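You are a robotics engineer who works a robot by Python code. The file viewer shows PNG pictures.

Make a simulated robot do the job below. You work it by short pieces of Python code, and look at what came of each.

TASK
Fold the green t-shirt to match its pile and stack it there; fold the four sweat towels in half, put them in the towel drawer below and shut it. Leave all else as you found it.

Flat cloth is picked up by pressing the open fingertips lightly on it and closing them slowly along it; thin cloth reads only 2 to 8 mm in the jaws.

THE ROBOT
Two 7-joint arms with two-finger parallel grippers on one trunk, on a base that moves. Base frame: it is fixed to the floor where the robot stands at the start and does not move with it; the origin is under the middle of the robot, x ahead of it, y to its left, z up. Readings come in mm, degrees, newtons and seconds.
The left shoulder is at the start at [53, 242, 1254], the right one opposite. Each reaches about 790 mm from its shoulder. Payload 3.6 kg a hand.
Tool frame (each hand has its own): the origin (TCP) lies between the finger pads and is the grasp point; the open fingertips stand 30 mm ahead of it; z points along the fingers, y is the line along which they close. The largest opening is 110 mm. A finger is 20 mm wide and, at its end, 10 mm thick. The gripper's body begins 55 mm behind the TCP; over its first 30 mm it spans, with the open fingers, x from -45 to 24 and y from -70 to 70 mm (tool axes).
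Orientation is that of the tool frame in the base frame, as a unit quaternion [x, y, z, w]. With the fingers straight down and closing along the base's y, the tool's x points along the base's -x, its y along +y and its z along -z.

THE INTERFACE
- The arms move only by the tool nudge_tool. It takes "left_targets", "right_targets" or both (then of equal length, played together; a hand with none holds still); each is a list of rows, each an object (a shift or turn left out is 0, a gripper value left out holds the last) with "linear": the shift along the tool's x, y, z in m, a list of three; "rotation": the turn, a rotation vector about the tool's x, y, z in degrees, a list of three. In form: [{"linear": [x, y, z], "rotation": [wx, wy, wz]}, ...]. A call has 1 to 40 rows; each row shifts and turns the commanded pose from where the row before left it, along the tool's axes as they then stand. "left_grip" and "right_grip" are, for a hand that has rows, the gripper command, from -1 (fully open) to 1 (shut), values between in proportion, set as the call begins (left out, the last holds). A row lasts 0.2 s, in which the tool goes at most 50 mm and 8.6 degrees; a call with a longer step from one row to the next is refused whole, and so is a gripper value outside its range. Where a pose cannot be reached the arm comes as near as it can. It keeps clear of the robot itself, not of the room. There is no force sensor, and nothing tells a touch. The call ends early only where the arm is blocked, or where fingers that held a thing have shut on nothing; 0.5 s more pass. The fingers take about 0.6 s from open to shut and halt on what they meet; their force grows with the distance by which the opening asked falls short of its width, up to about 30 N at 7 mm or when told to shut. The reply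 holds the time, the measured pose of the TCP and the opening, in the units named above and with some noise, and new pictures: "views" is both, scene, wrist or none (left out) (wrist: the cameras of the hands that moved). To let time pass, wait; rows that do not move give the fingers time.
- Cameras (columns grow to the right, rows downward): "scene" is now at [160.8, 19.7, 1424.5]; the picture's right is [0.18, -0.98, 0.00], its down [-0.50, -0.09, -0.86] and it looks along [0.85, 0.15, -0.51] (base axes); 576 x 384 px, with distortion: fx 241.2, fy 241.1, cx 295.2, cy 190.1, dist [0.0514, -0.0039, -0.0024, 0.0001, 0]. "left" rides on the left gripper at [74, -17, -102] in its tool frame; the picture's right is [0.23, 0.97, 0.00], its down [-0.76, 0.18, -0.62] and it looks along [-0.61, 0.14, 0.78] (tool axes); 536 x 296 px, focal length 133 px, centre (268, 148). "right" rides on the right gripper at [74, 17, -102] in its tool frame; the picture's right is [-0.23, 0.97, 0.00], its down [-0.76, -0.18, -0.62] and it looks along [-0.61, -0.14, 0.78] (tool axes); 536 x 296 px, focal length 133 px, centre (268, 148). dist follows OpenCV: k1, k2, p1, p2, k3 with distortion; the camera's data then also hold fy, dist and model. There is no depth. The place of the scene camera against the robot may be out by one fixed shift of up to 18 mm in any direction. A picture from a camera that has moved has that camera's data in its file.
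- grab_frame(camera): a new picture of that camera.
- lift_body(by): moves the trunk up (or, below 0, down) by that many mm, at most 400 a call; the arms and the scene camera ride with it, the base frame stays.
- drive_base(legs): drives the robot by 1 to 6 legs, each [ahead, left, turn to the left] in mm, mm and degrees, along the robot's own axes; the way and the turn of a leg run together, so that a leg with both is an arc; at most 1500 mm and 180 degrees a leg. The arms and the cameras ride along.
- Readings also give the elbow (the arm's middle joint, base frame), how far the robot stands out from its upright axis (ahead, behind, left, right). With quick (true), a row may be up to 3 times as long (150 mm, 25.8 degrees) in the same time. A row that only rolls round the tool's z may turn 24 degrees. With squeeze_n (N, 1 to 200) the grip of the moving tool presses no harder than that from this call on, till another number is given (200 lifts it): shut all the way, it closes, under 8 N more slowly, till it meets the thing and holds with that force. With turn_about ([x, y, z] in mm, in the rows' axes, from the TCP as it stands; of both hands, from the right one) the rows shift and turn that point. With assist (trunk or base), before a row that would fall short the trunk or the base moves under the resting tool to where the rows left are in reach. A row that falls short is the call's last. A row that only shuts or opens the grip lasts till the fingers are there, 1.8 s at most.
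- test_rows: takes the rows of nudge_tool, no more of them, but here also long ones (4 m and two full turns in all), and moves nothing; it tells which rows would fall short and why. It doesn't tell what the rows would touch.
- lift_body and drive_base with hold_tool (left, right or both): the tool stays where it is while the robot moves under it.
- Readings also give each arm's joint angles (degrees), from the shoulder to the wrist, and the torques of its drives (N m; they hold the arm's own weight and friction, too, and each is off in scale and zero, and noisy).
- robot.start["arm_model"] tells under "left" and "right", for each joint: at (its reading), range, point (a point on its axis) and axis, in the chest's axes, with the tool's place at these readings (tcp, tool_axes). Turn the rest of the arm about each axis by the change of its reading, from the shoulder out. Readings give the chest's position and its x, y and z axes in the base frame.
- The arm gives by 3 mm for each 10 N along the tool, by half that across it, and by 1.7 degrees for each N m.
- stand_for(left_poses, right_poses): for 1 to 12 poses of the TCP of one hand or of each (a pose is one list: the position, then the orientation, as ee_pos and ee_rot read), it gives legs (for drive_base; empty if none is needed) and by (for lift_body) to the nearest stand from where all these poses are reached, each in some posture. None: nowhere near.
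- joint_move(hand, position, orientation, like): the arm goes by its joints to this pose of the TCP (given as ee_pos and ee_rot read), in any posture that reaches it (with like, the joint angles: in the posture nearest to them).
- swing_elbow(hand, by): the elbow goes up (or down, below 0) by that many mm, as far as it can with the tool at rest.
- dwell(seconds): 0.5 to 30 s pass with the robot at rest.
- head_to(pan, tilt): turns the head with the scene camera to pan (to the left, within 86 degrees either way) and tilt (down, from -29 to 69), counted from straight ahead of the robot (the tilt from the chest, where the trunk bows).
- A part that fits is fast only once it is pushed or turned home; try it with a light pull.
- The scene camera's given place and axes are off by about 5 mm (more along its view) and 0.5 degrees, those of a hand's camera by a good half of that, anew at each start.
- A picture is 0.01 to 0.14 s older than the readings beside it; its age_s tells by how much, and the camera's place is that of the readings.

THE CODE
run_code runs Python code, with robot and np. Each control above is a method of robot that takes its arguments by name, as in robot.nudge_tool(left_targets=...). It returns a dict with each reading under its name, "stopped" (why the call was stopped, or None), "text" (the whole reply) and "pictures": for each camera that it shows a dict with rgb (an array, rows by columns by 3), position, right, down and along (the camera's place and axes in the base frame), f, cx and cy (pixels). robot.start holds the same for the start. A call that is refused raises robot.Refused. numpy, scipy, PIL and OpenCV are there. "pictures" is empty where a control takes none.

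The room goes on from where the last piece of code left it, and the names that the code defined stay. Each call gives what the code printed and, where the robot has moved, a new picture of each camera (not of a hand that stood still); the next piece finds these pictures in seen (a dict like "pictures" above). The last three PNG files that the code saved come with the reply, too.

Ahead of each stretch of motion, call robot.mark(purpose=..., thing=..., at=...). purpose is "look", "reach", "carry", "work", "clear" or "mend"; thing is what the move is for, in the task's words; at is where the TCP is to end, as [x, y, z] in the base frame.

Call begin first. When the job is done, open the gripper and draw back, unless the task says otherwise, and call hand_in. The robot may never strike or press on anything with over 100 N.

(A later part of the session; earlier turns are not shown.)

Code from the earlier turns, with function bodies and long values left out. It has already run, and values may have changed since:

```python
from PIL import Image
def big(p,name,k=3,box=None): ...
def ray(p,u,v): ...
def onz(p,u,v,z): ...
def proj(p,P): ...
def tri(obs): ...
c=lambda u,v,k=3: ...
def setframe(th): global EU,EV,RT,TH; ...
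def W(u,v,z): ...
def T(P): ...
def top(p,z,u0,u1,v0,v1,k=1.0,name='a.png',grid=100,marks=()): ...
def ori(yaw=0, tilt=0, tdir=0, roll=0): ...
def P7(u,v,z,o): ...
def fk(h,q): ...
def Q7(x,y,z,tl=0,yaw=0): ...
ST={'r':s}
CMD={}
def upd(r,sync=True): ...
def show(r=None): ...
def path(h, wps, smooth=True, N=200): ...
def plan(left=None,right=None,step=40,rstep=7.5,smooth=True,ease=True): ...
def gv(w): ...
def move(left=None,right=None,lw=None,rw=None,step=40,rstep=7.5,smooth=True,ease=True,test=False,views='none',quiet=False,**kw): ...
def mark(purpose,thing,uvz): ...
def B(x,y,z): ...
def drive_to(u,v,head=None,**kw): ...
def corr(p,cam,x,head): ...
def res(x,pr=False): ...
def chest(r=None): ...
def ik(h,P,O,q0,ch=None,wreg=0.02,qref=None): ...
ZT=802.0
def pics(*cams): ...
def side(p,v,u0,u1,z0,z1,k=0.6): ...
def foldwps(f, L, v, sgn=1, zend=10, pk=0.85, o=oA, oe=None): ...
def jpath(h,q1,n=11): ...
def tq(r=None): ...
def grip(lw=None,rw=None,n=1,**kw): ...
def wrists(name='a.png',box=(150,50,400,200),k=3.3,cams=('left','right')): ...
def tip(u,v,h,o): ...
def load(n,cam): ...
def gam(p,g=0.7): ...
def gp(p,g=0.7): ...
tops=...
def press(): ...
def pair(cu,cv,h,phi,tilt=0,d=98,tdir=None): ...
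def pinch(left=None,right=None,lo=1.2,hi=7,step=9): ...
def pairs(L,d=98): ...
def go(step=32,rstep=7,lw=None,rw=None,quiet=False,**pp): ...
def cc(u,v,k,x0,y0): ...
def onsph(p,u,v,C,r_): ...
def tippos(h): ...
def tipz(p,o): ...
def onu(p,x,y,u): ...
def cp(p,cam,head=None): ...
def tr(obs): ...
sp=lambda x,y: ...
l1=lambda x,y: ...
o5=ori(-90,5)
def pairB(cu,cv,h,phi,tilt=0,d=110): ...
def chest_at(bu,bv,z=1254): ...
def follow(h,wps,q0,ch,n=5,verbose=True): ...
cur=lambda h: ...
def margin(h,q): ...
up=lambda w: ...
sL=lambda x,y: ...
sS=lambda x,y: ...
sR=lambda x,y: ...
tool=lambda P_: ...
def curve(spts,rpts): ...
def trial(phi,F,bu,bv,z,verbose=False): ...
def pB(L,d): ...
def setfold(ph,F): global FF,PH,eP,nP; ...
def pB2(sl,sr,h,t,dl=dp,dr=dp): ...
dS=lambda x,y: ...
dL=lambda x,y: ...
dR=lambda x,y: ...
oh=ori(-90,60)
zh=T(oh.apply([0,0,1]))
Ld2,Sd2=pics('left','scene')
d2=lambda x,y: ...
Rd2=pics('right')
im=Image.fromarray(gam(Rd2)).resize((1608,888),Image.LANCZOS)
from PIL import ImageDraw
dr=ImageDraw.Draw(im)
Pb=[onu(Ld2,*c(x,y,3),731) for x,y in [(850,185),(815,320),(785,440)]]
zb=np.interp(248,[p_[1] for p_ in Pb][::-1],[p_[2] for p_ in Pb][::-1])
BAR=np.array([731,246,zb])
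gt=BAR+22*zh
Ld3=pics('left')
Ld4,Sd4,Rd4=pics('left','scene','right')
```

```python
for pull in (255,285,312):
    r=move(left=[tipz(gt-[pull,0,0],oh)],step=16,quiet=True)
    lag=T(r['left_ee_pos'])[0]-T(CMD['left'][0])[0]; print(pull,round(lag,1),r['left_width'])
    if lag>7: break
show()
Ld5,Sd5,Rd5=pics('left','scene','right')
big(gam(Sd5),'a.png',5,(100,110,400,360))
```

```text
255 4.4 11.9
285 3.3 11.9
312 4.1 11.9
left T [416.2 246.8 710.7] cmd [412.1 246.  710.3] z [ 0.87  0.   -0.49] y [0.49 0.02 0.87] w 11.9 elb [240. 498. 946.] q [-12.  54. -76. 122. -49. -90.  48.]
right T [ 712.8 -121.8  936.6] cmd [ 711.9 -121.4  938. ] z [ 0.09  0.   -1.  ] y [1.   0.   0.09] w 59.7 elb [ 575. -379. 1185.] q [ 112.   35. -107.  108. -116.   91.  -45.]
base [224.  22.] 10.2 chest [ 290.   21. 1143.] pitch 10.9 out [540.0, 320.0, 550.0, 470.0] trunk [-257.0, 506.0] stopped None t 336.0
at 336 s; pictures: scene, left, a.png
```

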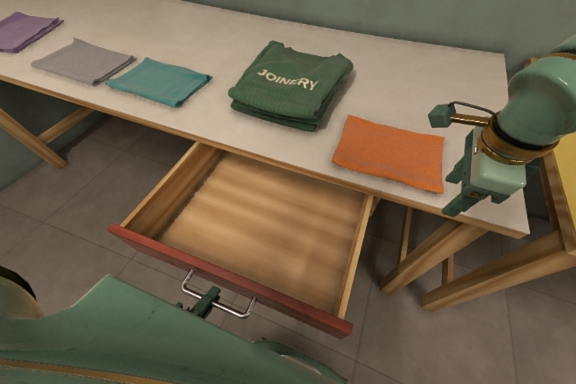

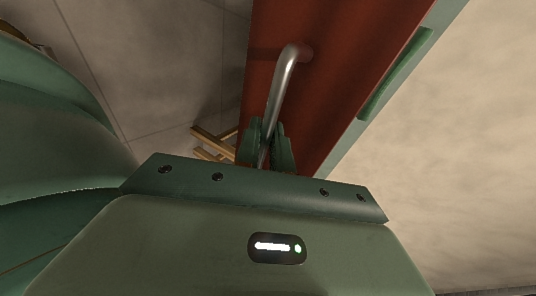

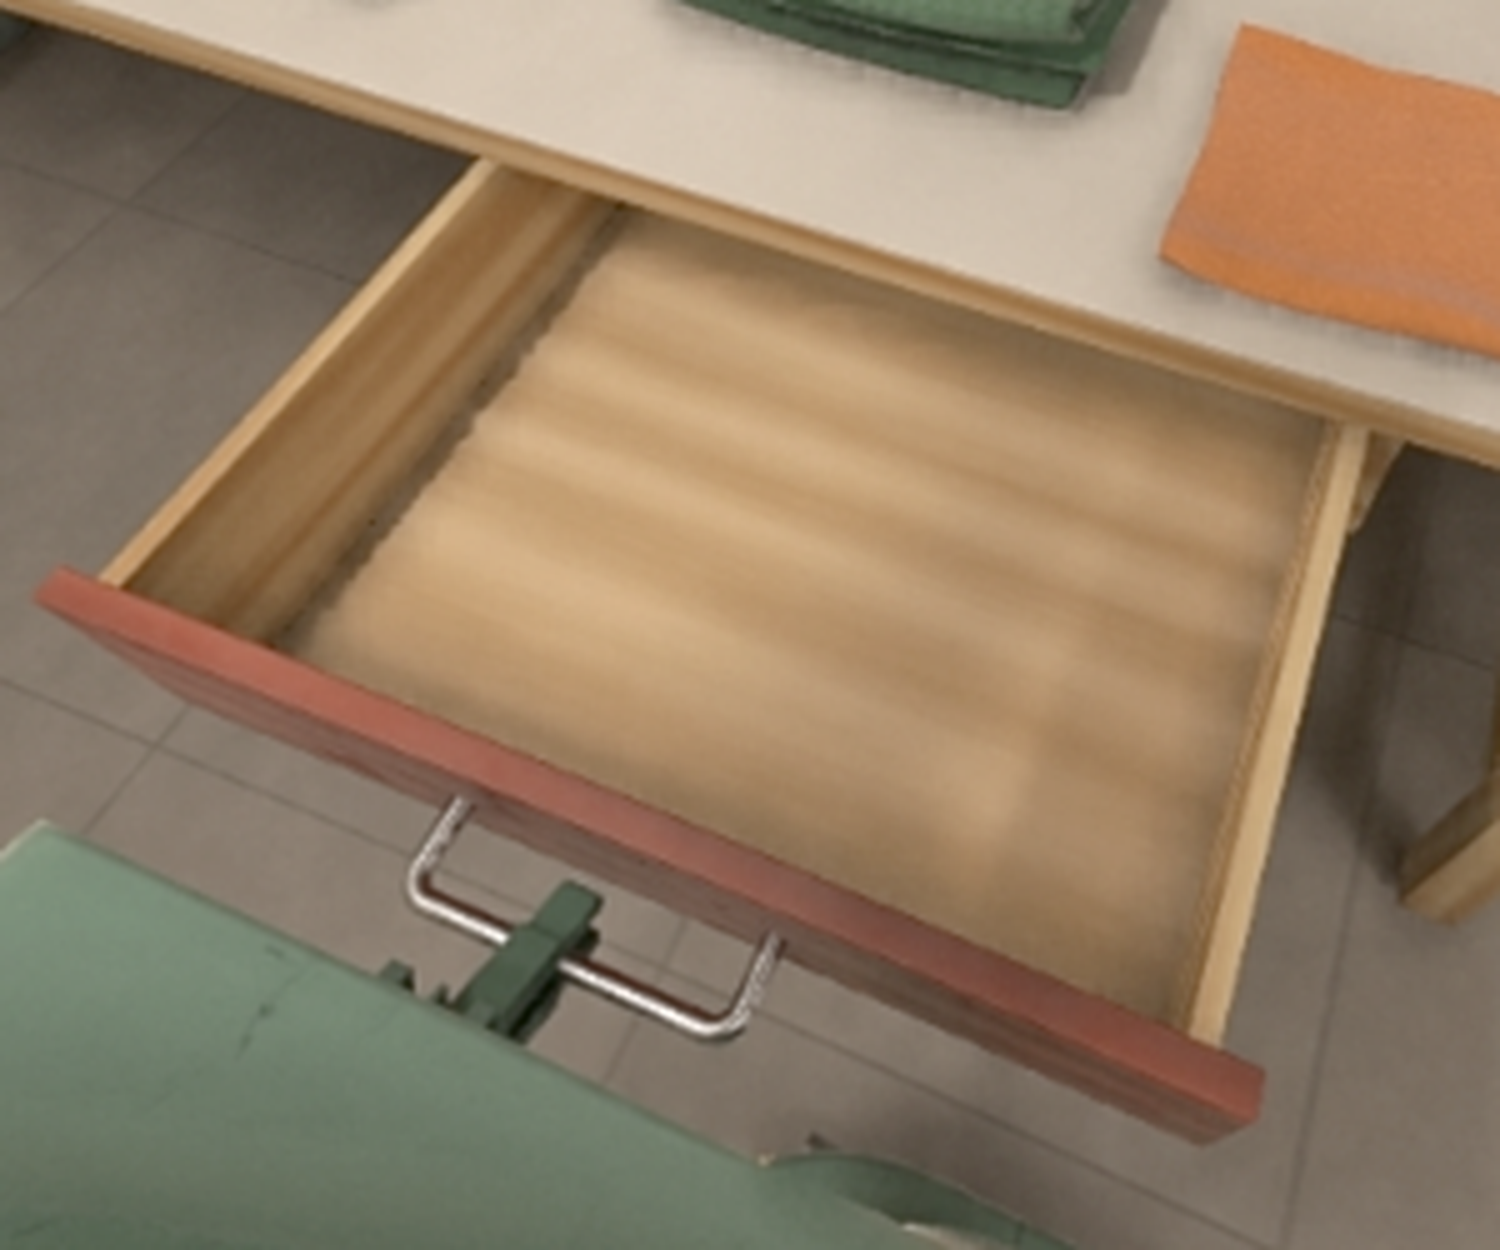

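```python
e5=lambda x,y:cc(x,y,5,100,110); e4=lambda x,y:cc(x,y,5,130,110)
Sd4s=dict(Sd4); Sd4s['position']=Sd4['position']+W(-91.5,0,0)
for nm,a_,b_ in [('outL',(35,597),(38,440)),('inL',(65,567),(62,412)),('outR',(1255,1118),(1160,866)),('inR',(1263,1070),(1165,828)),('botR',(1203,1143),(1097,932))]:
    p_,e_=tri([(Sd5,*e5(*a_)),(Sd4s,*e4(*b_))]); print(nm,np.round(T(p_)),e_, np.round(T(onz(Sd5,*e5(*a_),772))))
for z_ in (750,760,770):
    print(z_,[np.round(T(onz(Sd5,*e5(*p_),z_)))[:2] for p_ in [(128,588),(505,165),(1193,1030),(1343,425)]])
for z_ in (640,650,660):
    print('floor',z_,[np.round(T(onz(Sd5,*e5(*p_),z_)))[:2] for p_ in [(270,645),(625,205),(1175,1015),(1325,425)]])
big(gam(Rd5),'b.png',3)
print(T(Sd5['position']))
```

```text
outL [463. 527. 759.] [array([0.1, 0.1]), array([-0.1, -0.1])] [461. 515. 772.]
inL [478. 521. 766.] [array([-0.1, -0.1]), array([0.1, 0.1])] [477. 515. 772.]
outR [464. -35. 766.] [array([-0.,  0.]), array([0., 0.])] [463. -34. 772.]
inR [479. -34. 765.] [array([-0.1, -0.1]), array([0.1, 0. ])] [478. -34. 772.]
botR [465. -35. 636.] [array([-0.6, -0.2]), array([0.6, 0.2])] [449. -20. 772.]
750 [array([482., 502.]), array([782., 502.]), array([485.,  -9.]), array([782.,  -5.])]
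760 [array([481., 493.]), array([774., 493.]), array([483.,  -8.]), array([774.,  -4.])]
770 [array([479., 484.]), array([767., 484.]), array([481.,  -7.]), array([767.,  -3.])]
floor 640 [array([502., 504.]), array([863., 499.]), array([508., -11.]), array([861.,  -5.])]
floor 650 [array([500., 496.]), array([855., 492.]), array([506., -10.]), array([853.,  -4.])]
floor 660 [array([499., 489.]), array([848., 485.]), array([504.,  -9.]), array([846.,  -3.])]
[ 391.13741792   41.61037878 1269.09196264]
at 336 s; pictures: b.png
```

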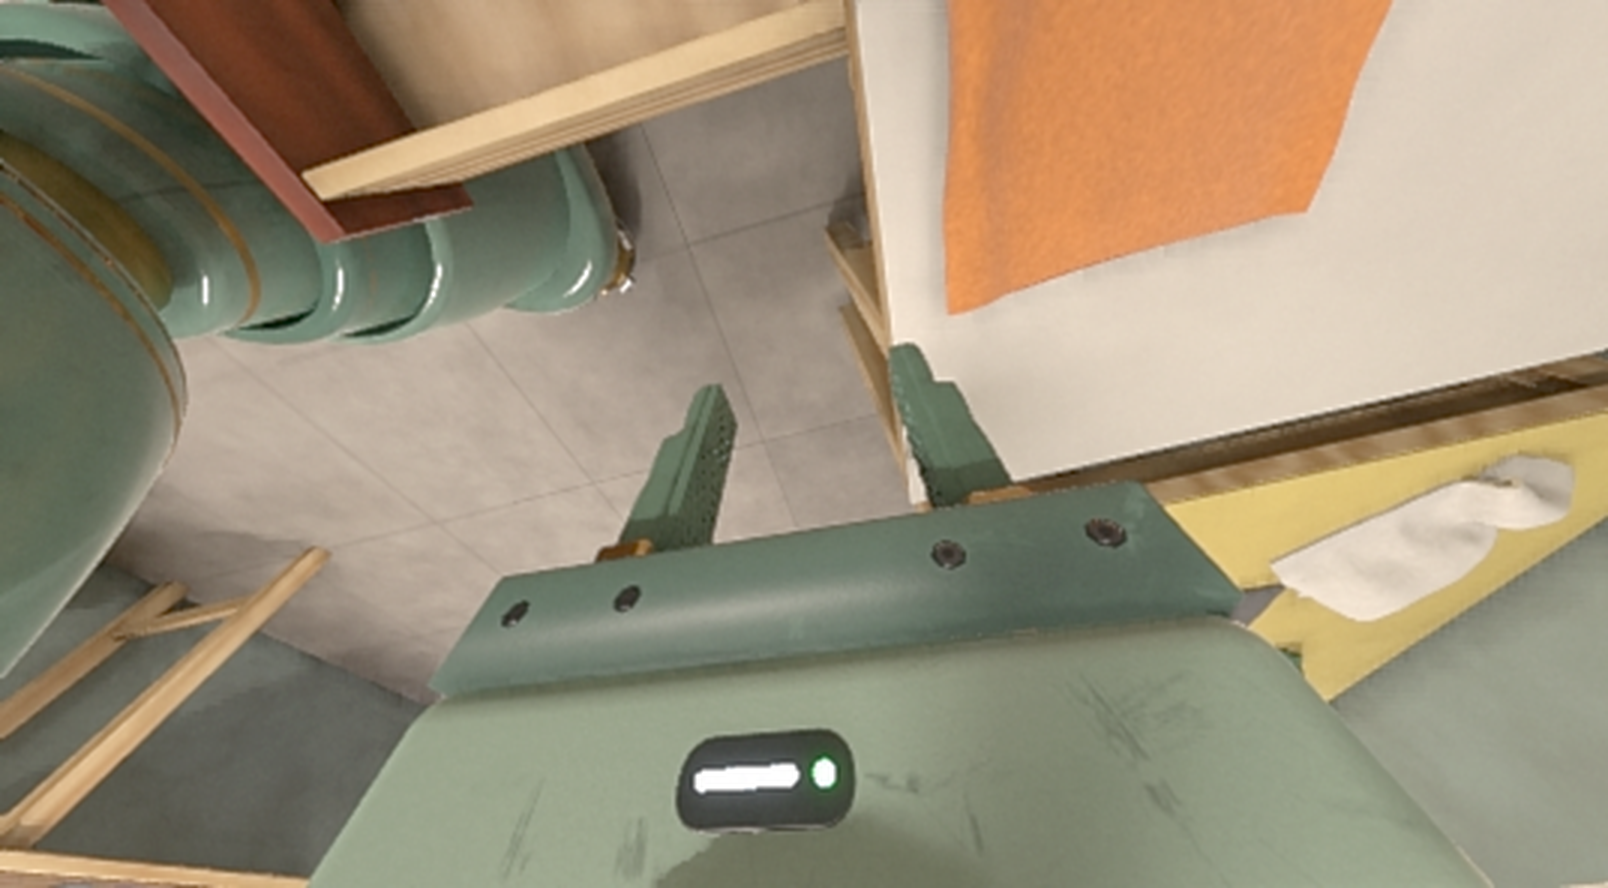

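```python
print('floor at front',np.round(onu(Rd5,*c(400,110,3),481)),np.round(onu(Rd5,*c(345,20,3),481)),'wall top',np.round(onu(Rd5,*c(305,177,3),481)))
gp_=gt-[308,0,0]
Lw=[tipz(gp_-44*zh,oh),tipz((415,246,830),ori(-90,48)),tipz((600,175,905),ori(-90,22)),tip(806,80,65,o5)]
print(ST['r']['left_joint angles'])
follow('left',[cur('left')]+Lw+[tip(812,80,0,o5),tip(830,80,200,o5),tip(740,80,200,o5)],ST['r']['left_joint angles'],chest())
move(left=Lw+[tip(812,80,0,o5),tip(830,80,200,o5),tip(740,80,200,o5)],test=True);
```

```text
floor at front [481.  29. 658.] [481.  74. 653.] wall top [481.  -4. 765.]
[-11.6, 53.9, -75.5, 122.0, -49.0, -90.2, 47.5]
   left [378. 246. 732.] q [-17.  55. -78. 125. -52. -95.  48.] err 0.0 elb [224. 503. 960.]
   left [393. 246. 850.] q [  28.   52. -134.  144.  -10. -152.   76.] err 50.1 elb [354. 494. 934.]
   left [589. 175. 933.] q [  11.  -23.  -20.  144.   37. -164.  -26.] err 99.6 elb [336. 131. 856.]
   left [803.  80. 897.] q [  56.  -23.   -4.   75.   55. -160.   -8.] err 31.9 elb [534. 139. 957.]
   left [809.  80. 832.] q [  53.  -14.  -15.   69.   52. -139.  -17.] err 0.0 elb [535. 180. 936.]
   left [ 827.   80. 1032.] q [  84.  -23.    4.   50.   60. -164.   -2.] err 32.8 elb [ 594.  140. 1082.]
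   left [ 737.   80. 1032.] q [  51.  -23.  -13.  101.   57. -164.   -4.] err 98.4 elb [514. 133. 940.]
31 rows: left hand would fall short: row 4, 5, 6, 7, 8, 9, 10, 11, 12, 13, 14, 15, 16, 17, 18, 19, 24, 25, 26, 27 (row 4: joint 4 at its end (1 is at the shoulder); short by 10.0 mm and 1.0 degrees; another posture of the arm reaches the last pose; with assist the robot looks for a place from which the rows are in reach)
at 336 s; pictures: scene
```

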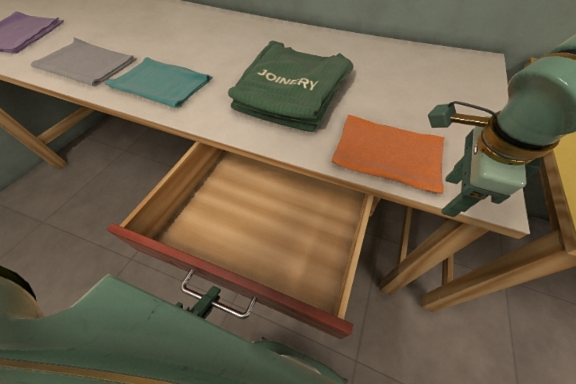

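```python
tailL=[tip(812,80,0,o5),tip(830,80,200,o5),tip(740,80,200,o5)]
cands={'a':[tipz(gp_-44*zh,oh),tipz((425,340,810),ori(-90,58)),tipz((540,370,865),ori(-90,45)),tipz((700,250,885),ori(-90,22)),tip(806,80,65,o5)],
 'b':[tipz(gp_-44*zh,oh),tipz((415,280,800),ori(-90,60)),tipz((490,300,840),ori(-90,55)),tipz((640,270,850),ori(-90,32)),tipz((740,170,870),ori(-90,14)),tip(806,80,65,o5)],
 'c':[tipz(gp_-44*zh,oh),tipz((420,330,800),ori(-90,55,-15)),tipz((520,330,835),ori(-90,38,-25)),tipz((690,230,860),ori(-90,16,-20)),tip(806,80,65,o5)]}
for k_,w_ in cands.items():
    print(k_); follow('left',[cur('left')]+w_+tailL[:1],ST['r']['left_joint angles'],chest(),n=6)
    move(left=w_+tailL,test=True)
```

```text
a
   left [378. 246. 732.] q [-17.  55. -78. 125. -52. -95.  48.] err 0.0 elb [224. 503. 960.]
   left [400. 340. 826.] q [-21.  85. -77. 144. -49. -99.  61.] err 2.5 elb [ 291.  571. 1091.]
   left [519. 370. 886.] q [ 103.  124. -135.  144.   25.  -27.  -32.] err 53.3 elb [ 158.  534. 1115.]
   left [689. 250. 913.] q [ 131.   48. -137.  129.   83.  -65.   15.] err 56.0 elb [ 517.  478. 1236.]
   left [803.  80. 897.] q [ 113.   10. -121.   75.  127.  -76.  -10.] err 0.0 elb [ 619.  291. 1191.]
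   left [809.  80. 832.] q [ 105.    8. -122.   69.  121.  -70.  -13.] err 0.0 elb [ 624.  279. 1147.]
34 rows: left hand would fall short: row 6, 7, 8, 9, 10, 11, 12, 13, 14, 15, 16, 17, 18, 19, 20, 21, 22, 23, 27, 28, 29, 30 (row 6: joint 4 at its end (1 is at the shoulder); short by 8.0 mm and 0.0 degrees; another posture of the arm reaches the last pose; with assist the robot looks for a place from which the rows are in reach)
b
   left [378. 246. 732.] q [-17.  55. -78. 125. -52. -95.  48.] err 0.0 elb [224. 503. 960.]
   left [389. 280. 815.] q [ -21.   70.  -77.  143.  -51. -100.   47.] err 0.0 elb [ 246.  546. 1023.]
   left [465. 300. 857.] q [  58.   72. -147.  144.  -31. -114.   67.] err 48.9 elb [ 379.  553. 1046.]
   left [624. 270. 875.] q [ 126.   55. -147.  144.   52.  -73.   38.] err 67.8 elb [ 497.  508. 1198.]
   left [733. 170. 899.] q [ 125.   29. -131.  110.  102.  -62.    7.] err 0.0 elb [ 580.  390. 1238.]
   left [803.  80. 897.] q [ 114.   10. -122.   75.  128.  -75.  -10.] err 0.0 elb [ 619.  289. 1194.]
   left [809.  80. 832.] q [ 106.    8. -124.   69.  122.  -69.  -13.] err 0.0 elb [ 624.  277. 1150.]
31 rows: left hand would fall short: row 5, 6, 7, 8, 9, 10, 11, 12, 13, 14, 15, 16, 17, 18, 19, 20, 24, 25, 26, 27 (row 5: joint 4 at its end (1 is at the shoulder); short by 11.0 mm and 1.0 degrees; another posture of the arm reaches the last pose; with assist the robot looks for a place from which the rows are in reach)
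c
   left [378. 246. 732.] q [-17.  55. -78. 125. -52. -95.  48.] err 0.0 elb [224. 503. 960.]
   left [396. 336. 817.] q [-18.  93. -79. 142. -60. -82.  72.] err 0.0 elb [ 312.  575. 1126.]
   left [503. 338. 859.] q [  56.  108. -100.  144.    9.  -17.    3.] err 33.1 elb [ 259.  568. 1187.]
   left [682. 233. 889.] q [ 118.   52. -124.  125.   90.  -68.    6.] err 33.0 elb [ 520.  492. 1185.]
   left [803.  80. 897.] q [ 109.   12. -114.   75.  123.  -81.   -7.] err 0.0 elb [ 620.  300. 1174.]
   left [809.  80. 832.] q [ 102.   10. -116.   69.  117.  -75.  -10.] err 0.0 elb [ 623.  287. 1132.]
32 rows: left hand would fall short: row 6, 7, 8, 9, 10, 11, 12, 13, 14, 15, 16, 17, 18, 19, 20, 21, 25, 26, 27, 28 (row 6: joint 4 at its end (1 is at the shoulder); short by 3.0 mm and 1.0 degrees; another posture of the arm reaches the last pose; with assist the robot looks for a place from which the rows are in reach)
at 336 s; pictures: scene
```

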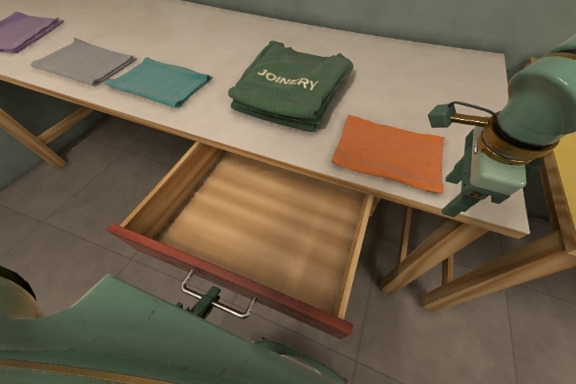

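```python
ch=chest_at(224,22,1209); q0=[-17,55,-78,125,-52,-95,48]
st=tipz(gp_-44*zh+[0,0,65],oh)
for w_ in ([tipz((425,246,822),oh),tipz((560,240,828),ori(-90,50)),tipz((710,180,862),ori(-90,22)),tip(806,80,65,o5)],
           [tipz((425,246,810),ori(-90,50)),tipz((560,220,815),ori(-90,28)),tipz((720,150,860),ori(-90,12)),tip(806,80,65,o5)]):
    follow('left',[st]+w_+tailL,q0,ch,n=6); print()
follow('right',[tip(715,-122,170,o5),tip(812,-125,0,o5),tip(830,-125,200,o5),tip(740,-125,200,o5)],ST['r']['right_joint angles'],ch)
ch=chest_at(224,235,1209)
ws=pairs([(745,245,200,90,5),(748,245,40,90,5),(660,245,-50,90,-3),(570,245,-135,90,-9)],103)
follow('left',ws['left'],[100,15,-110,85,115,-80,0],ch); follow('right',ws['right'],[105,20,-115,85,-110,80,-50],ch);
```

```text
left [399. 246. 837.] q [-16.  59. -77. 136. -45. -95.  40.] err 0.0 elb [ 223.  517. 1034.]
   left [537. 240. 847.] q [  6.  57. -63. 140.  -2. -89.  18.] err 0.0 elb [ 298.  510. 1014.]
   left [699. 180. 890.] q [  42.   31.  -49.  114.   71. -120.    5.] err 0.0 elb [464. 405. 988.]
   left [803.  80. 897.] q [  64.    3.  -50.   63.   80. -121.   -7.] err 0.0 elb [ 561.  257. 1049.]
   left [809.  80. 832.] q [  62.    0.  -53.   51.   71. -105.  -19.] err 0.0 elb [ 554.  243. 1039.]
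   left [ 827.   80. 1032.] q [  79.    1.  -47.   58.  100. -140.    5.] err 0.0 elb [ 593.  247. 1128.]
   left [ 737.   80. 1032.] q [  78.   14.  -61.   89.  121. -144.   31.] err 0.0 elb [ 586.  315. 1118.]

   left [402. 246. 829.] q [-14.  60. -75. 141. -31. -93.  33.] err 0.0 elb [ 232.  521. 1038.]
   left [546. 220. 841.] q [  17.   50.  -56.  140.   42. -107.   12.] err 6.6 elb [342. 485. 992.]
   left [714. 150. 889.] q [  49.   24.  -51.  102.   84. -128.    9.] err 0.0 elb [499. 367. 998.]
   left [803.  80. 897.] q [  64.    3.  -50.   63.   81. -121.   -7.] err 0.0 elb [ 561.  258. 1050.]
   left [809.  80. 832.] q [  62.    1.  -53.   51.   71. -105.  -19.] err 0.0 elb [ 554.  243. 1040.]
   left [ 827.   80. 1032.] q [  80.    1.  -48.   58.  100. -139.    4.] err 0.0 elb [ 593.  248. 1129.]
   left [ 737.   80. 1032.] q [  78.   14.  -61.   89.  121. -143.   31.] err 0.0 elb [ 587.  316. 1119.]

   right [ 809. -125.  832.] q [  87.   18. -109.   62. -113.   73.  -63.] err 0.0 elb [ 588. -291. 1140.]
   right [ 827. -125. 1032.] q [ 108.   21. -107.   68. -107.   93.  -73.] err 0.0 elb [ 587. -306. 1255.]
   right [ 737. -125. 1032.] q [ 111.   32. -106.   97. -111.   93.  -55.] err 0.0 elb [ 562. -363. 1266.]
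   left [745. 348. 872.] q [  95.   22. -113.   86.  105.  -75.   -3.] err 0.0 elb [ 588.  571. 1181.]
   left [662. 348. 782.] q [  85.   23. -118.   90.   99.  -69.    1.] err 0.0 elb [ 578.  572. 1129.]
   left [575. 348. 697.] q [  73.   21. -122.   89.   90.  -63.    5.] err 0.0 elb [ 558.  565. 1071.]
   right [745. 142. 872.] q [  96.   19. -116.   84. -114.   73.  -43.] err 0.0 elb [ 594.  -81. 1187.]
   right [662. 142. 782.] q [  86.   19. -119.   88. -117.   69.  -35.] err 0.0 elb [ 585.  -83. 1131.]
   right [575. 142. 697.] q [  74.   17. -122.   87. -123.   63.  -28.] err 0.0 elb [ 563.  -77. 1070.]
at 336 s; pictures: none, as the robot has not moved
```

```python
mark('clear','towel drawer handle',(385,246,795))
move(left=[tipz(gp_+[3,0,0],oh)],step=10,lw=44,quiet=True)
move(left=[tipz(gp_-44*zh,oh)],step=25,quiet=True)
show(upd(robot.lift_body(by=65)))
mark('reach','orange sweat towel',(809,80,ZT+30))
Lw=[tipz((425,246,825),oh),tipz((560,240,832),ori(-90,50)),tipz((710,180,866),ori(-90,22)),tip(806,80,62,o5)]
Rw=[tip(725,-123,160,o5),tip(745,-124,140,o5),tip(775,-125,105,o5),tip(806,-126,62,o5)]
go(left=Lw,right=Rw,lw=46,rw=46,step=35,rstep=7.5)
P=pics('left','right','scene')
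tops([P[0],P[1],P[2]],ZT+6,760,1010,-190,150,1.8,grid=20)
wrists('b.png',box=(170,20,400,180),k=3.6)
```

```text
left T [377.9 246.3 794.7] cmd [377.9 246.3 794.7] z [ 0.87 -0.   -0.5 ] y [0.5  0.   0.87] w 44.0 elb [ 133.  480. 1043.] q [-41.  48. -48. 126. -64. -71.  35.]
right T [ 712.6 -121.8 1001.1] cmd [ 712.6 -121.8 1001.1] z [ 0.08 -0.   -1.  ] y [1.   0.   0.08] w 59.7 elb [ 559. -370. 1247.] q [ 107.   33. -106.  102. -116.   91.  -49.]
base [224.  22.] 10.2 chest [ 269.   21. 1210.] pitch 7.4 out [540.0, 320.0, 540.0, 460.0] trunk [-322.0, 441.0] stopped None t 338.9
13 rows: every row is in reach
left T [802.8  80.7 894.6] cmd [803.4  80.  893.9] z [ 0.09  0.   -1.  ] y [1.   0.   0.09] w 47.0 elb [ 536.  212. 1020.] q [  56.   -7.  -28.   63.   62. -131.  -13.]
right T [ 803.7 -126.3  895. ] cmd [ 803.4 -126.   893.9] z [ 0.09  0.   -1.  ] y [ 1.   -0.01  0.09] w 45.6 elb [ 584. -313. 1177.] q [  93.   22. -107.   71. -114.   80.  -62.]
base [224.  22.] 10.2 chest [ 269.   21. 1209.] pitch 7.4 out [630.0, 320.0, 300.0, 410.0] trunk [-322.0, 441.0] stopped None t 343.1
at 343 s; pictures: scene, right, left, a.png, b.png
```

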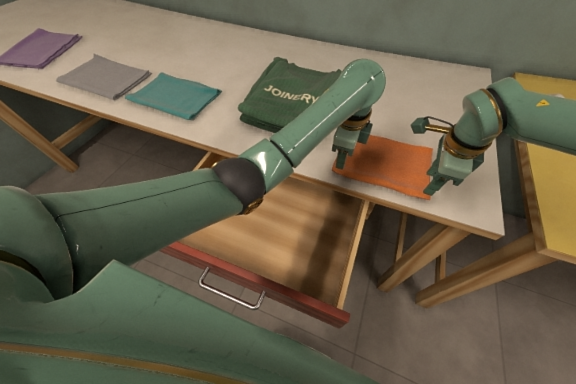

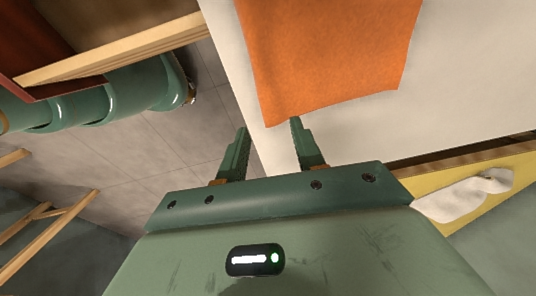

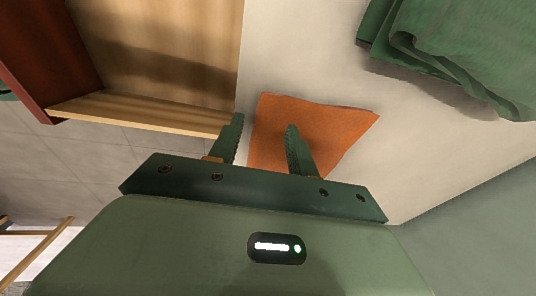

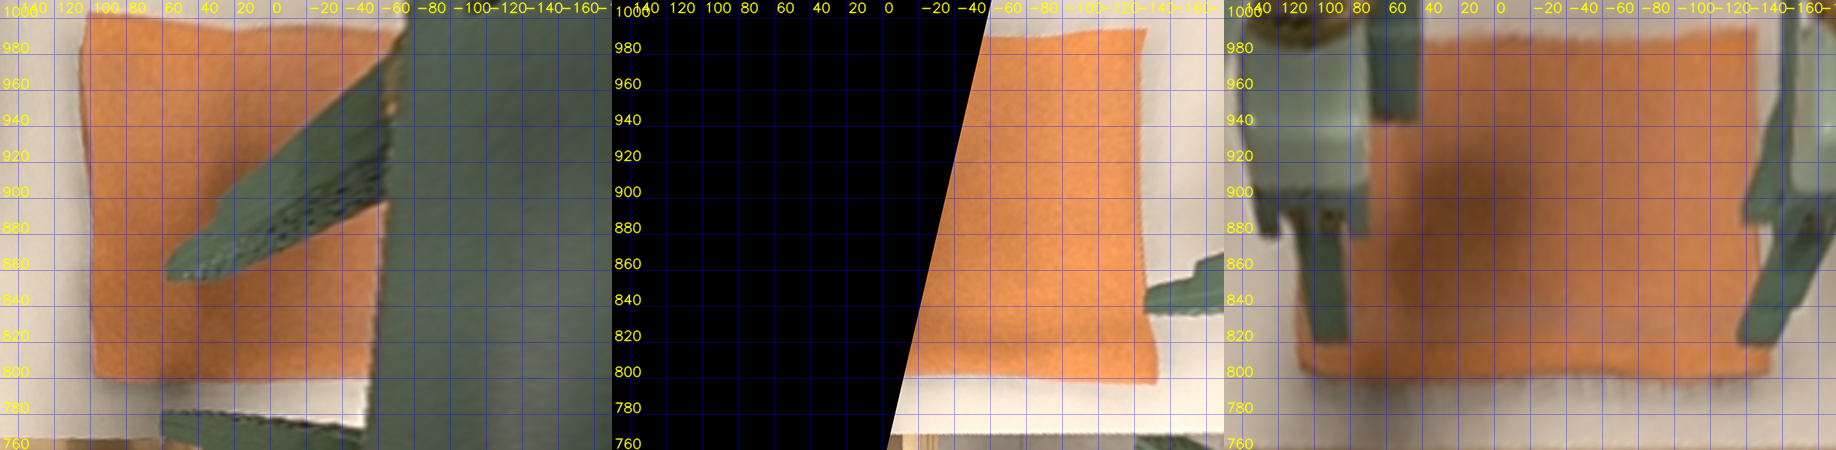

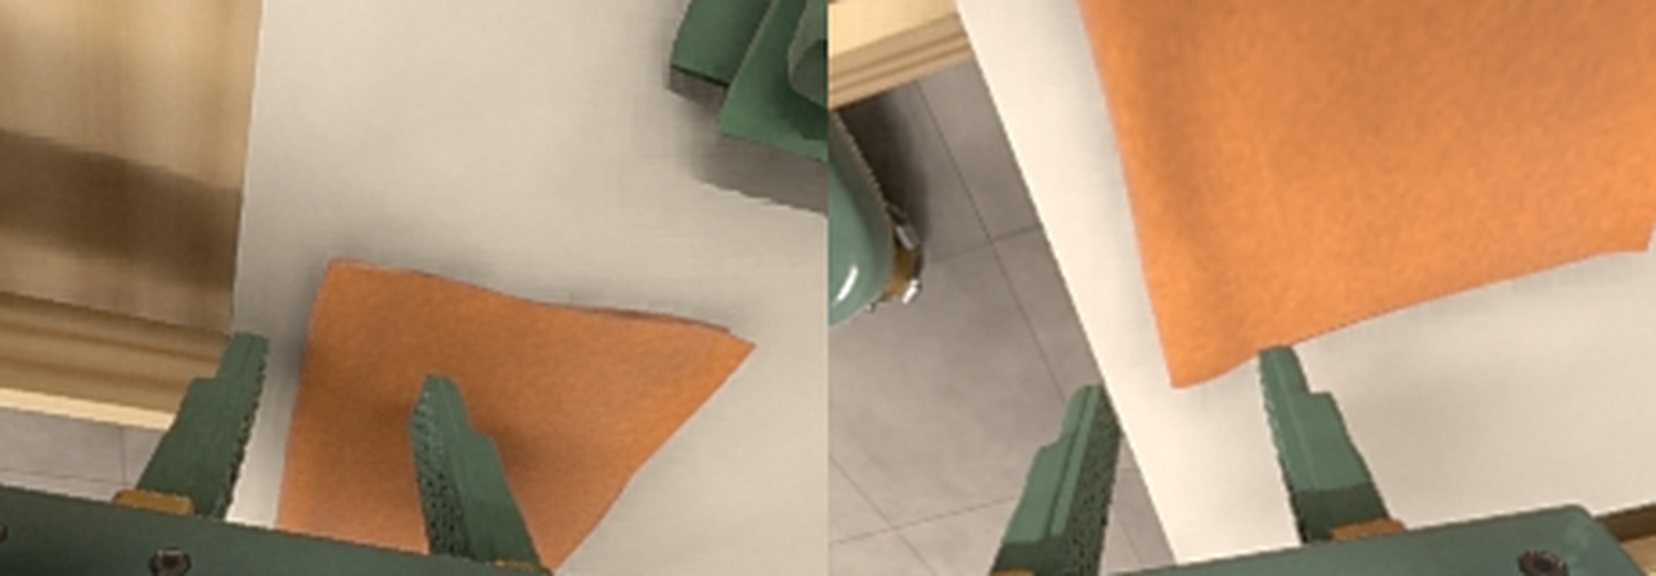

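```python
pinch([tip(818,77,22,o5),tip(819,76,0.5,o5)],[tip(817,-121,22,o5),tip(818,-120,0.5,o5)],step=16)
wrists('b.png',box=(170,20,400,180),k=3.6)
```

```text
press {'left': np.float64(3.6), 'right': np.float64(3.9)}
left T [817.   76.2 837.6] cmd [816.4  76.  832.4] z [ 0.09  0.   -1.  ] y [ 1.   -0.    0.09] w 12.2 elb [ 542.  208. 1030.] q [  58.   -7.  -33.   48.   54. -110.  -26.]
right T [ 815.5 -120.   837.2] cmd [ 815.4 -120.   832.4] z [ 0.1  0.  -1. ] y [ 1.   -0.01  0.1 ] w 10.8 elb [ 586. -283. 1138.] q [  86.   16. -107.   59. -114.   74.  -65.]
base [224.  22.] 10.2 chest [ 267.   21. 1209.] pitch 7.3 out [650.0, 320.0, 300.0, 380.0] trunk [-322.0, 441.0] stopped None t 348.6
at 349 s; pictures: scene, right, left, b.png
```

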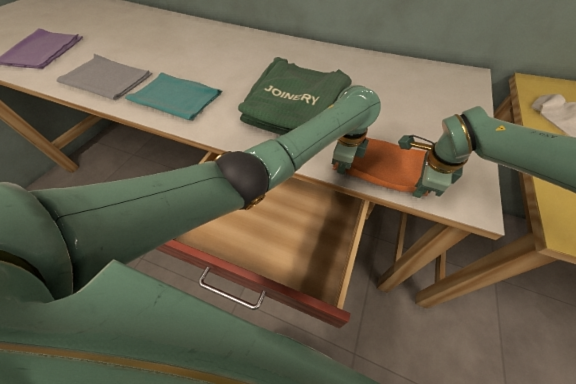

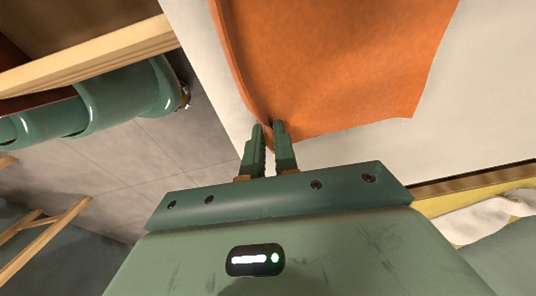

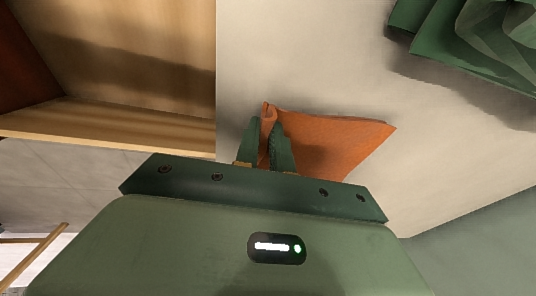

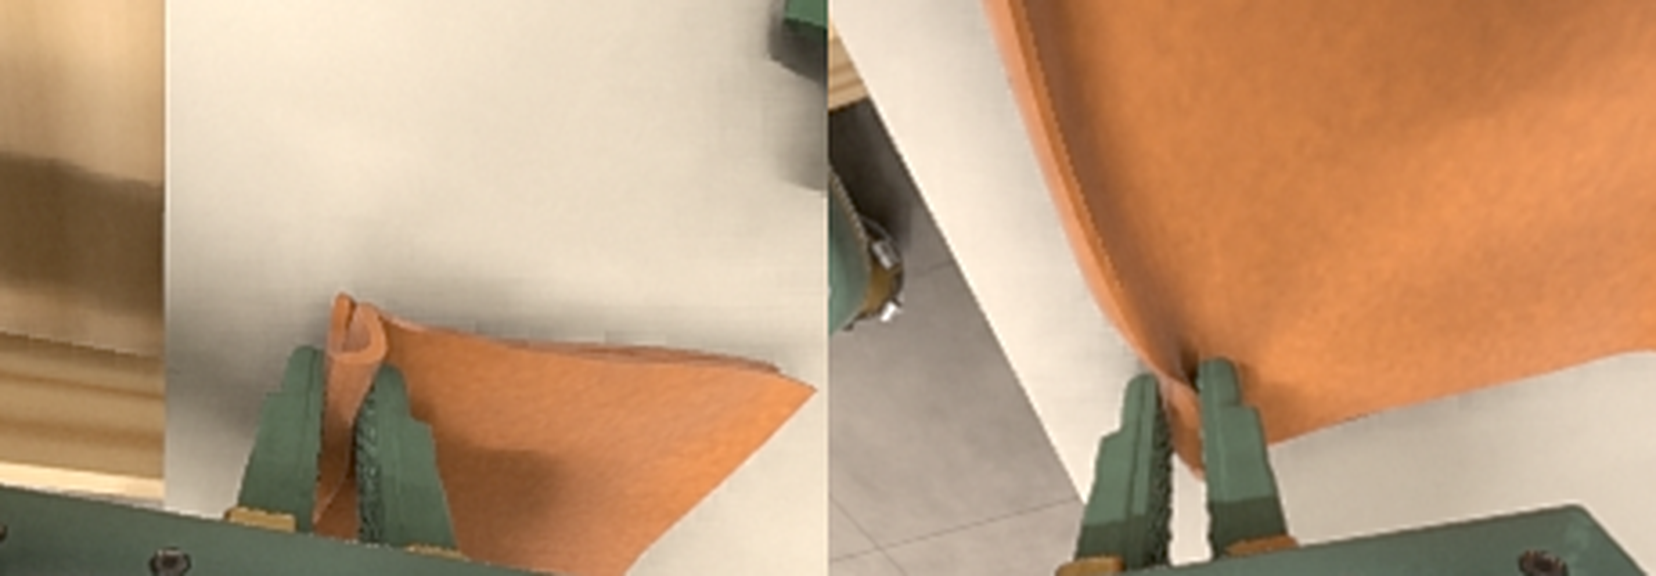

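```python
do=98
mark('carry','orange sweat towel',(570,245,700))
go(**pairs([(822,-22,25,90,5),(830,-18,120,90,5),(805,-5,195,90,5),(738,20,200,90,5)],do),step=30)
drive_to(222,243)
upd(robot.head_to(pan=0,tilt=55),False)
P=pics('left','right','scene')
big(gam(P[2]),'a.png',2.5)
wrists('b.png',box=(130,0,400,180),k=3.2)
```

```text
8 rows: every row is in reach
left T [ 735.1  118.3 1032.9] cmd [ 735.4  118.  1031.9] z [ 0.09  0.   -1.  ] y [ 1.   -0.    0.09] w 11.3 elb [ 576.  344. 1111.] q [  76.   20.  -57.   94.  125. -148.   32.]
right T [ 735.1  -78.8 1033.6] cmd [ 735.4  -78.  1031.9] z [ 0.09  0.   -1.  ] y [ 1.   -0.01  0.09] w 10.0 elb [ 576. -328. 1264.] q [ 110.   25. -104.   94. -112.   94.  -51.]
base [224.  22.] 10.2 chest [ 269.   21. 1209.] pitch 7.4 out [570.0, 320.0, 400.0, 420.0] trunk [-322.0, 441.0] stopped None t 351.1
left T [ 732.1  347.9 1032.4] cmd [ 732.1  347.9 1032.4] z [ 0.08  0.   -1.  ] y [1.   0.01 0.08] w 11.3 elb [ 571.  572. 1111.] q [  76.   20.  -57.   94.  125. -148.   32.]
right T [ 734.4  150.7 1032.8] cmd [ 734.4  150.7 1032.8] z [ 0.09  0.   -1.  ] y [1.   0.   0.09] w 10.0 elb [ 577. -101. 1264.] q [ 110.   25. -104.   94. -112.   94.  -51.]
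base [218. 249.] 10.9 chest [ 267.  245. 1209.] pitch 7.4 out [570.0, 320.0, 400.0, 410.0] trunk [-322.0, 441.0] stopped None t 353.3
at 355 s; pictures: scene, right, left, a.png, b.png
```

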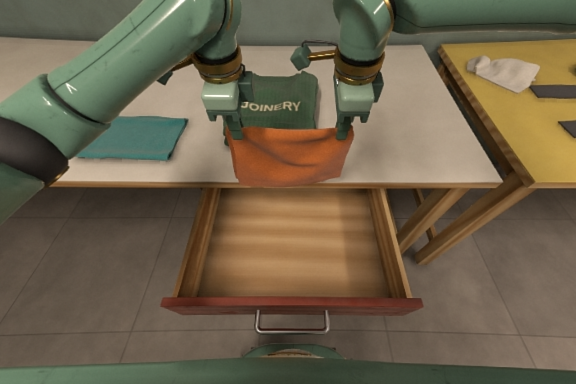

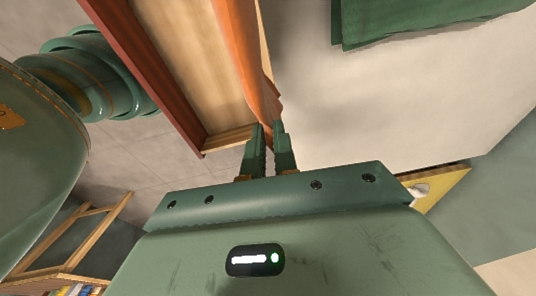

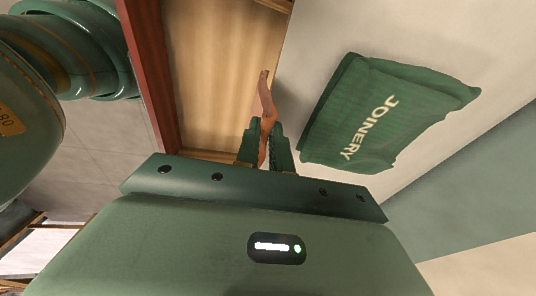

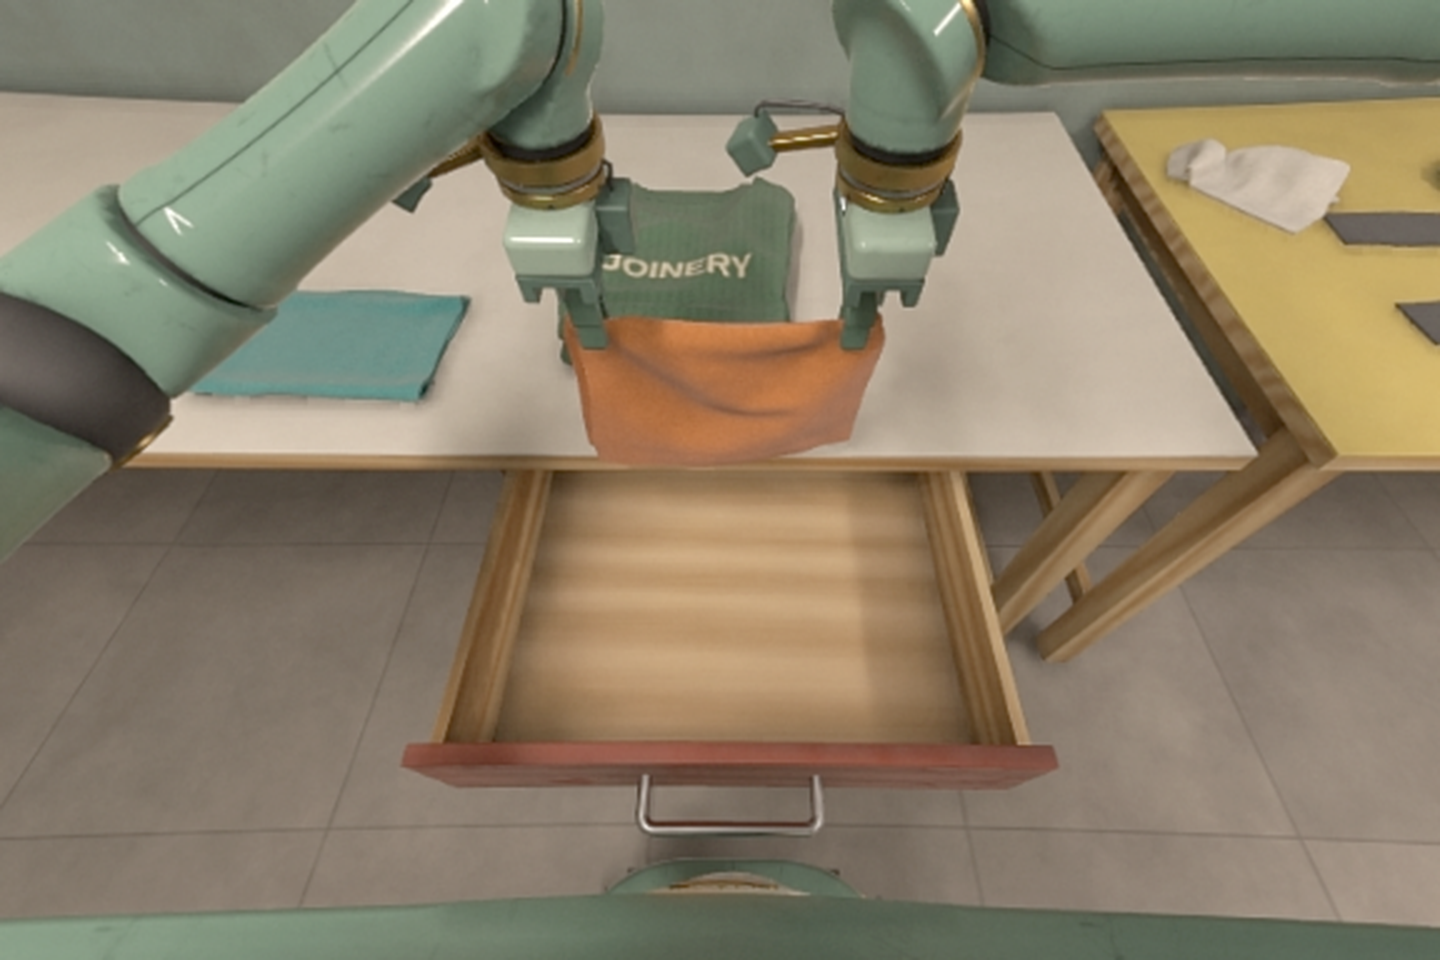

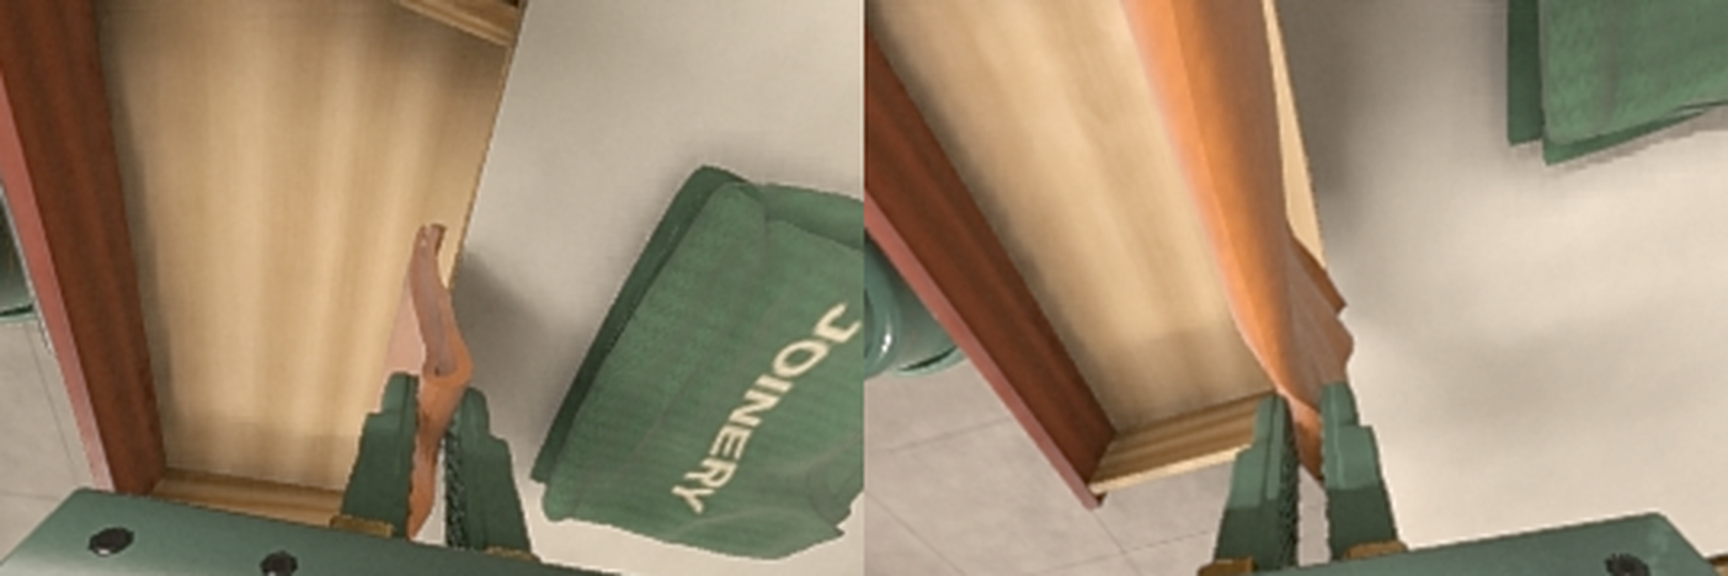

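```python
wl_=lambda x,y:(P[0],*cc(x,y,3.2,130,0)); wr_=lambda x,y:(P[1],*cc(x-864,y,3.2,130,0)); ws_=lambda x,y:(P[2],*c(x,y,2.5))
p_,e_=tri([wl_(163,468),wr_(1114,430)]); print('floor corner',np.round(T(p_)),e_)
print('floor line L',[np.round(onu(P[0],*cc(x,y,3.2,130,0),480)) for x,y in [(100,0),(130,230),(160,450)]])
print('floor line R',[np.round(onu(P[1],*cc(x-864,y,3.2,130,0),480)) for x,y in [(864,25),(990,230),(1110,425)]])
print('front top inner L',[np.round(onu(P[0],*cc(x,y,3.2,130,0),480)) for x,y in [(0,95),(108,487)]])
print('BL',tr([wl_(430,228),ws_(600,457)])); print('BR',tr([wr_(1345,305),ws_(849,438)]))
for z_ in (650,656): print([np.round(T(onz(P[2],*c(x,y,2.5),z_)))[:2] for x,y in [(494,738),(551,475),(973,738),(918,475)]])
print([np.round(T(onz(P[2],*c(x,y,2.5),766)))[:2] for x,y in [(407,744),(1053,746),(402,765),(1058,767)]], np.round(T(onz(P[2],*c(700,455,2.5),802))))
```

```text
floor corner [493.  19. 691.] [array([ 1.6, -0.4]), array([-1.4,  0.8])]
floor line L [array([480., 431., 631.]), array([480., 276., 649.]), array([480.,  31., 675.])]
floor line R [array([480., 366., 658.]), array([480., 230., 658.]), array([480.,  12., 657.])]
front top inner L [array([480., 371., 773.]), array([480.,  67., 786.])]
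BL (array([736., 376.,  40.]), [array([-0.9, -2.5]), array([ 1.5, -1. ])])
BR (array([773., 123.,  20.]), [array([0.6, 1.9]), array([-1.6,  0.4])])
[array([505., 494.]), array([843., 498.]), array([509., -10.]), array([846.,  -9.])]
[array([504., 491.]), array([838., 496.]), array([507.,  -8.]), array([842.,  -7.])]
[array([477., 523.]), array([480., -36.]), array([461., 522.]), array([463., -35.])] [766. 281. 802.]
at 355 s; pictures: none, as the robot has not moved
```

```python
VD=247; HF=657-ZT
def layin(base_h,L,d,v=VD,u0=742):
    # base_h: top of what lies in the drawer, relative to the table top; L: hanging length
    t=base_h+L
    return pairs([(716,v,150,90,5),(718,v,max(105,t+40),90,5),(u0-2,v,t+22,90,5),(u0,v,t-3,90,5),(u0-42,v,t-42,90,2),(u0-102,v,t-98,90,-4),(u0-L+11,v,base_h+16,90,-9)],d)
go(**layin(HF,170,do),step=28)
P=pics('left','right','scene')
tops([P[2],P[0],P[1]],663,490,850,70,430,1.7)
wrists('b.png',box=(130,0,400,180),k=3.2)
```

```text
11 rows: every row is in reach
left T [587.7 343.8 702.8] cmd [587.7 345.  702.6] z [-0.15 -0.   -0.99] y [ 0.99 -0.   -0.15] w 11.1 elb [438. 566. 945.] q [  35.   19.  -62.   86.   76. -108.   -1.]
right T [587.3 148.  702.6] cmd [587.7 149.  702.6] z [-0.15  0.   -0.99] y [ 0.99 -0.   -0.15] w 10.0 elb [ 552.  -79. 1059.] q [  71.   20. -115.   86. -126.   69.  -34.]
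base [218. 249.] 10.9 chest [ 267.  245. 1208.] pitch 7.4 out [450.0, 320.0, 400.0, 400.0] trunk [-322.0, 441.0] stopped None t 358.4
at 358 s; pictures: scene, right, left, a.png, b.png
```

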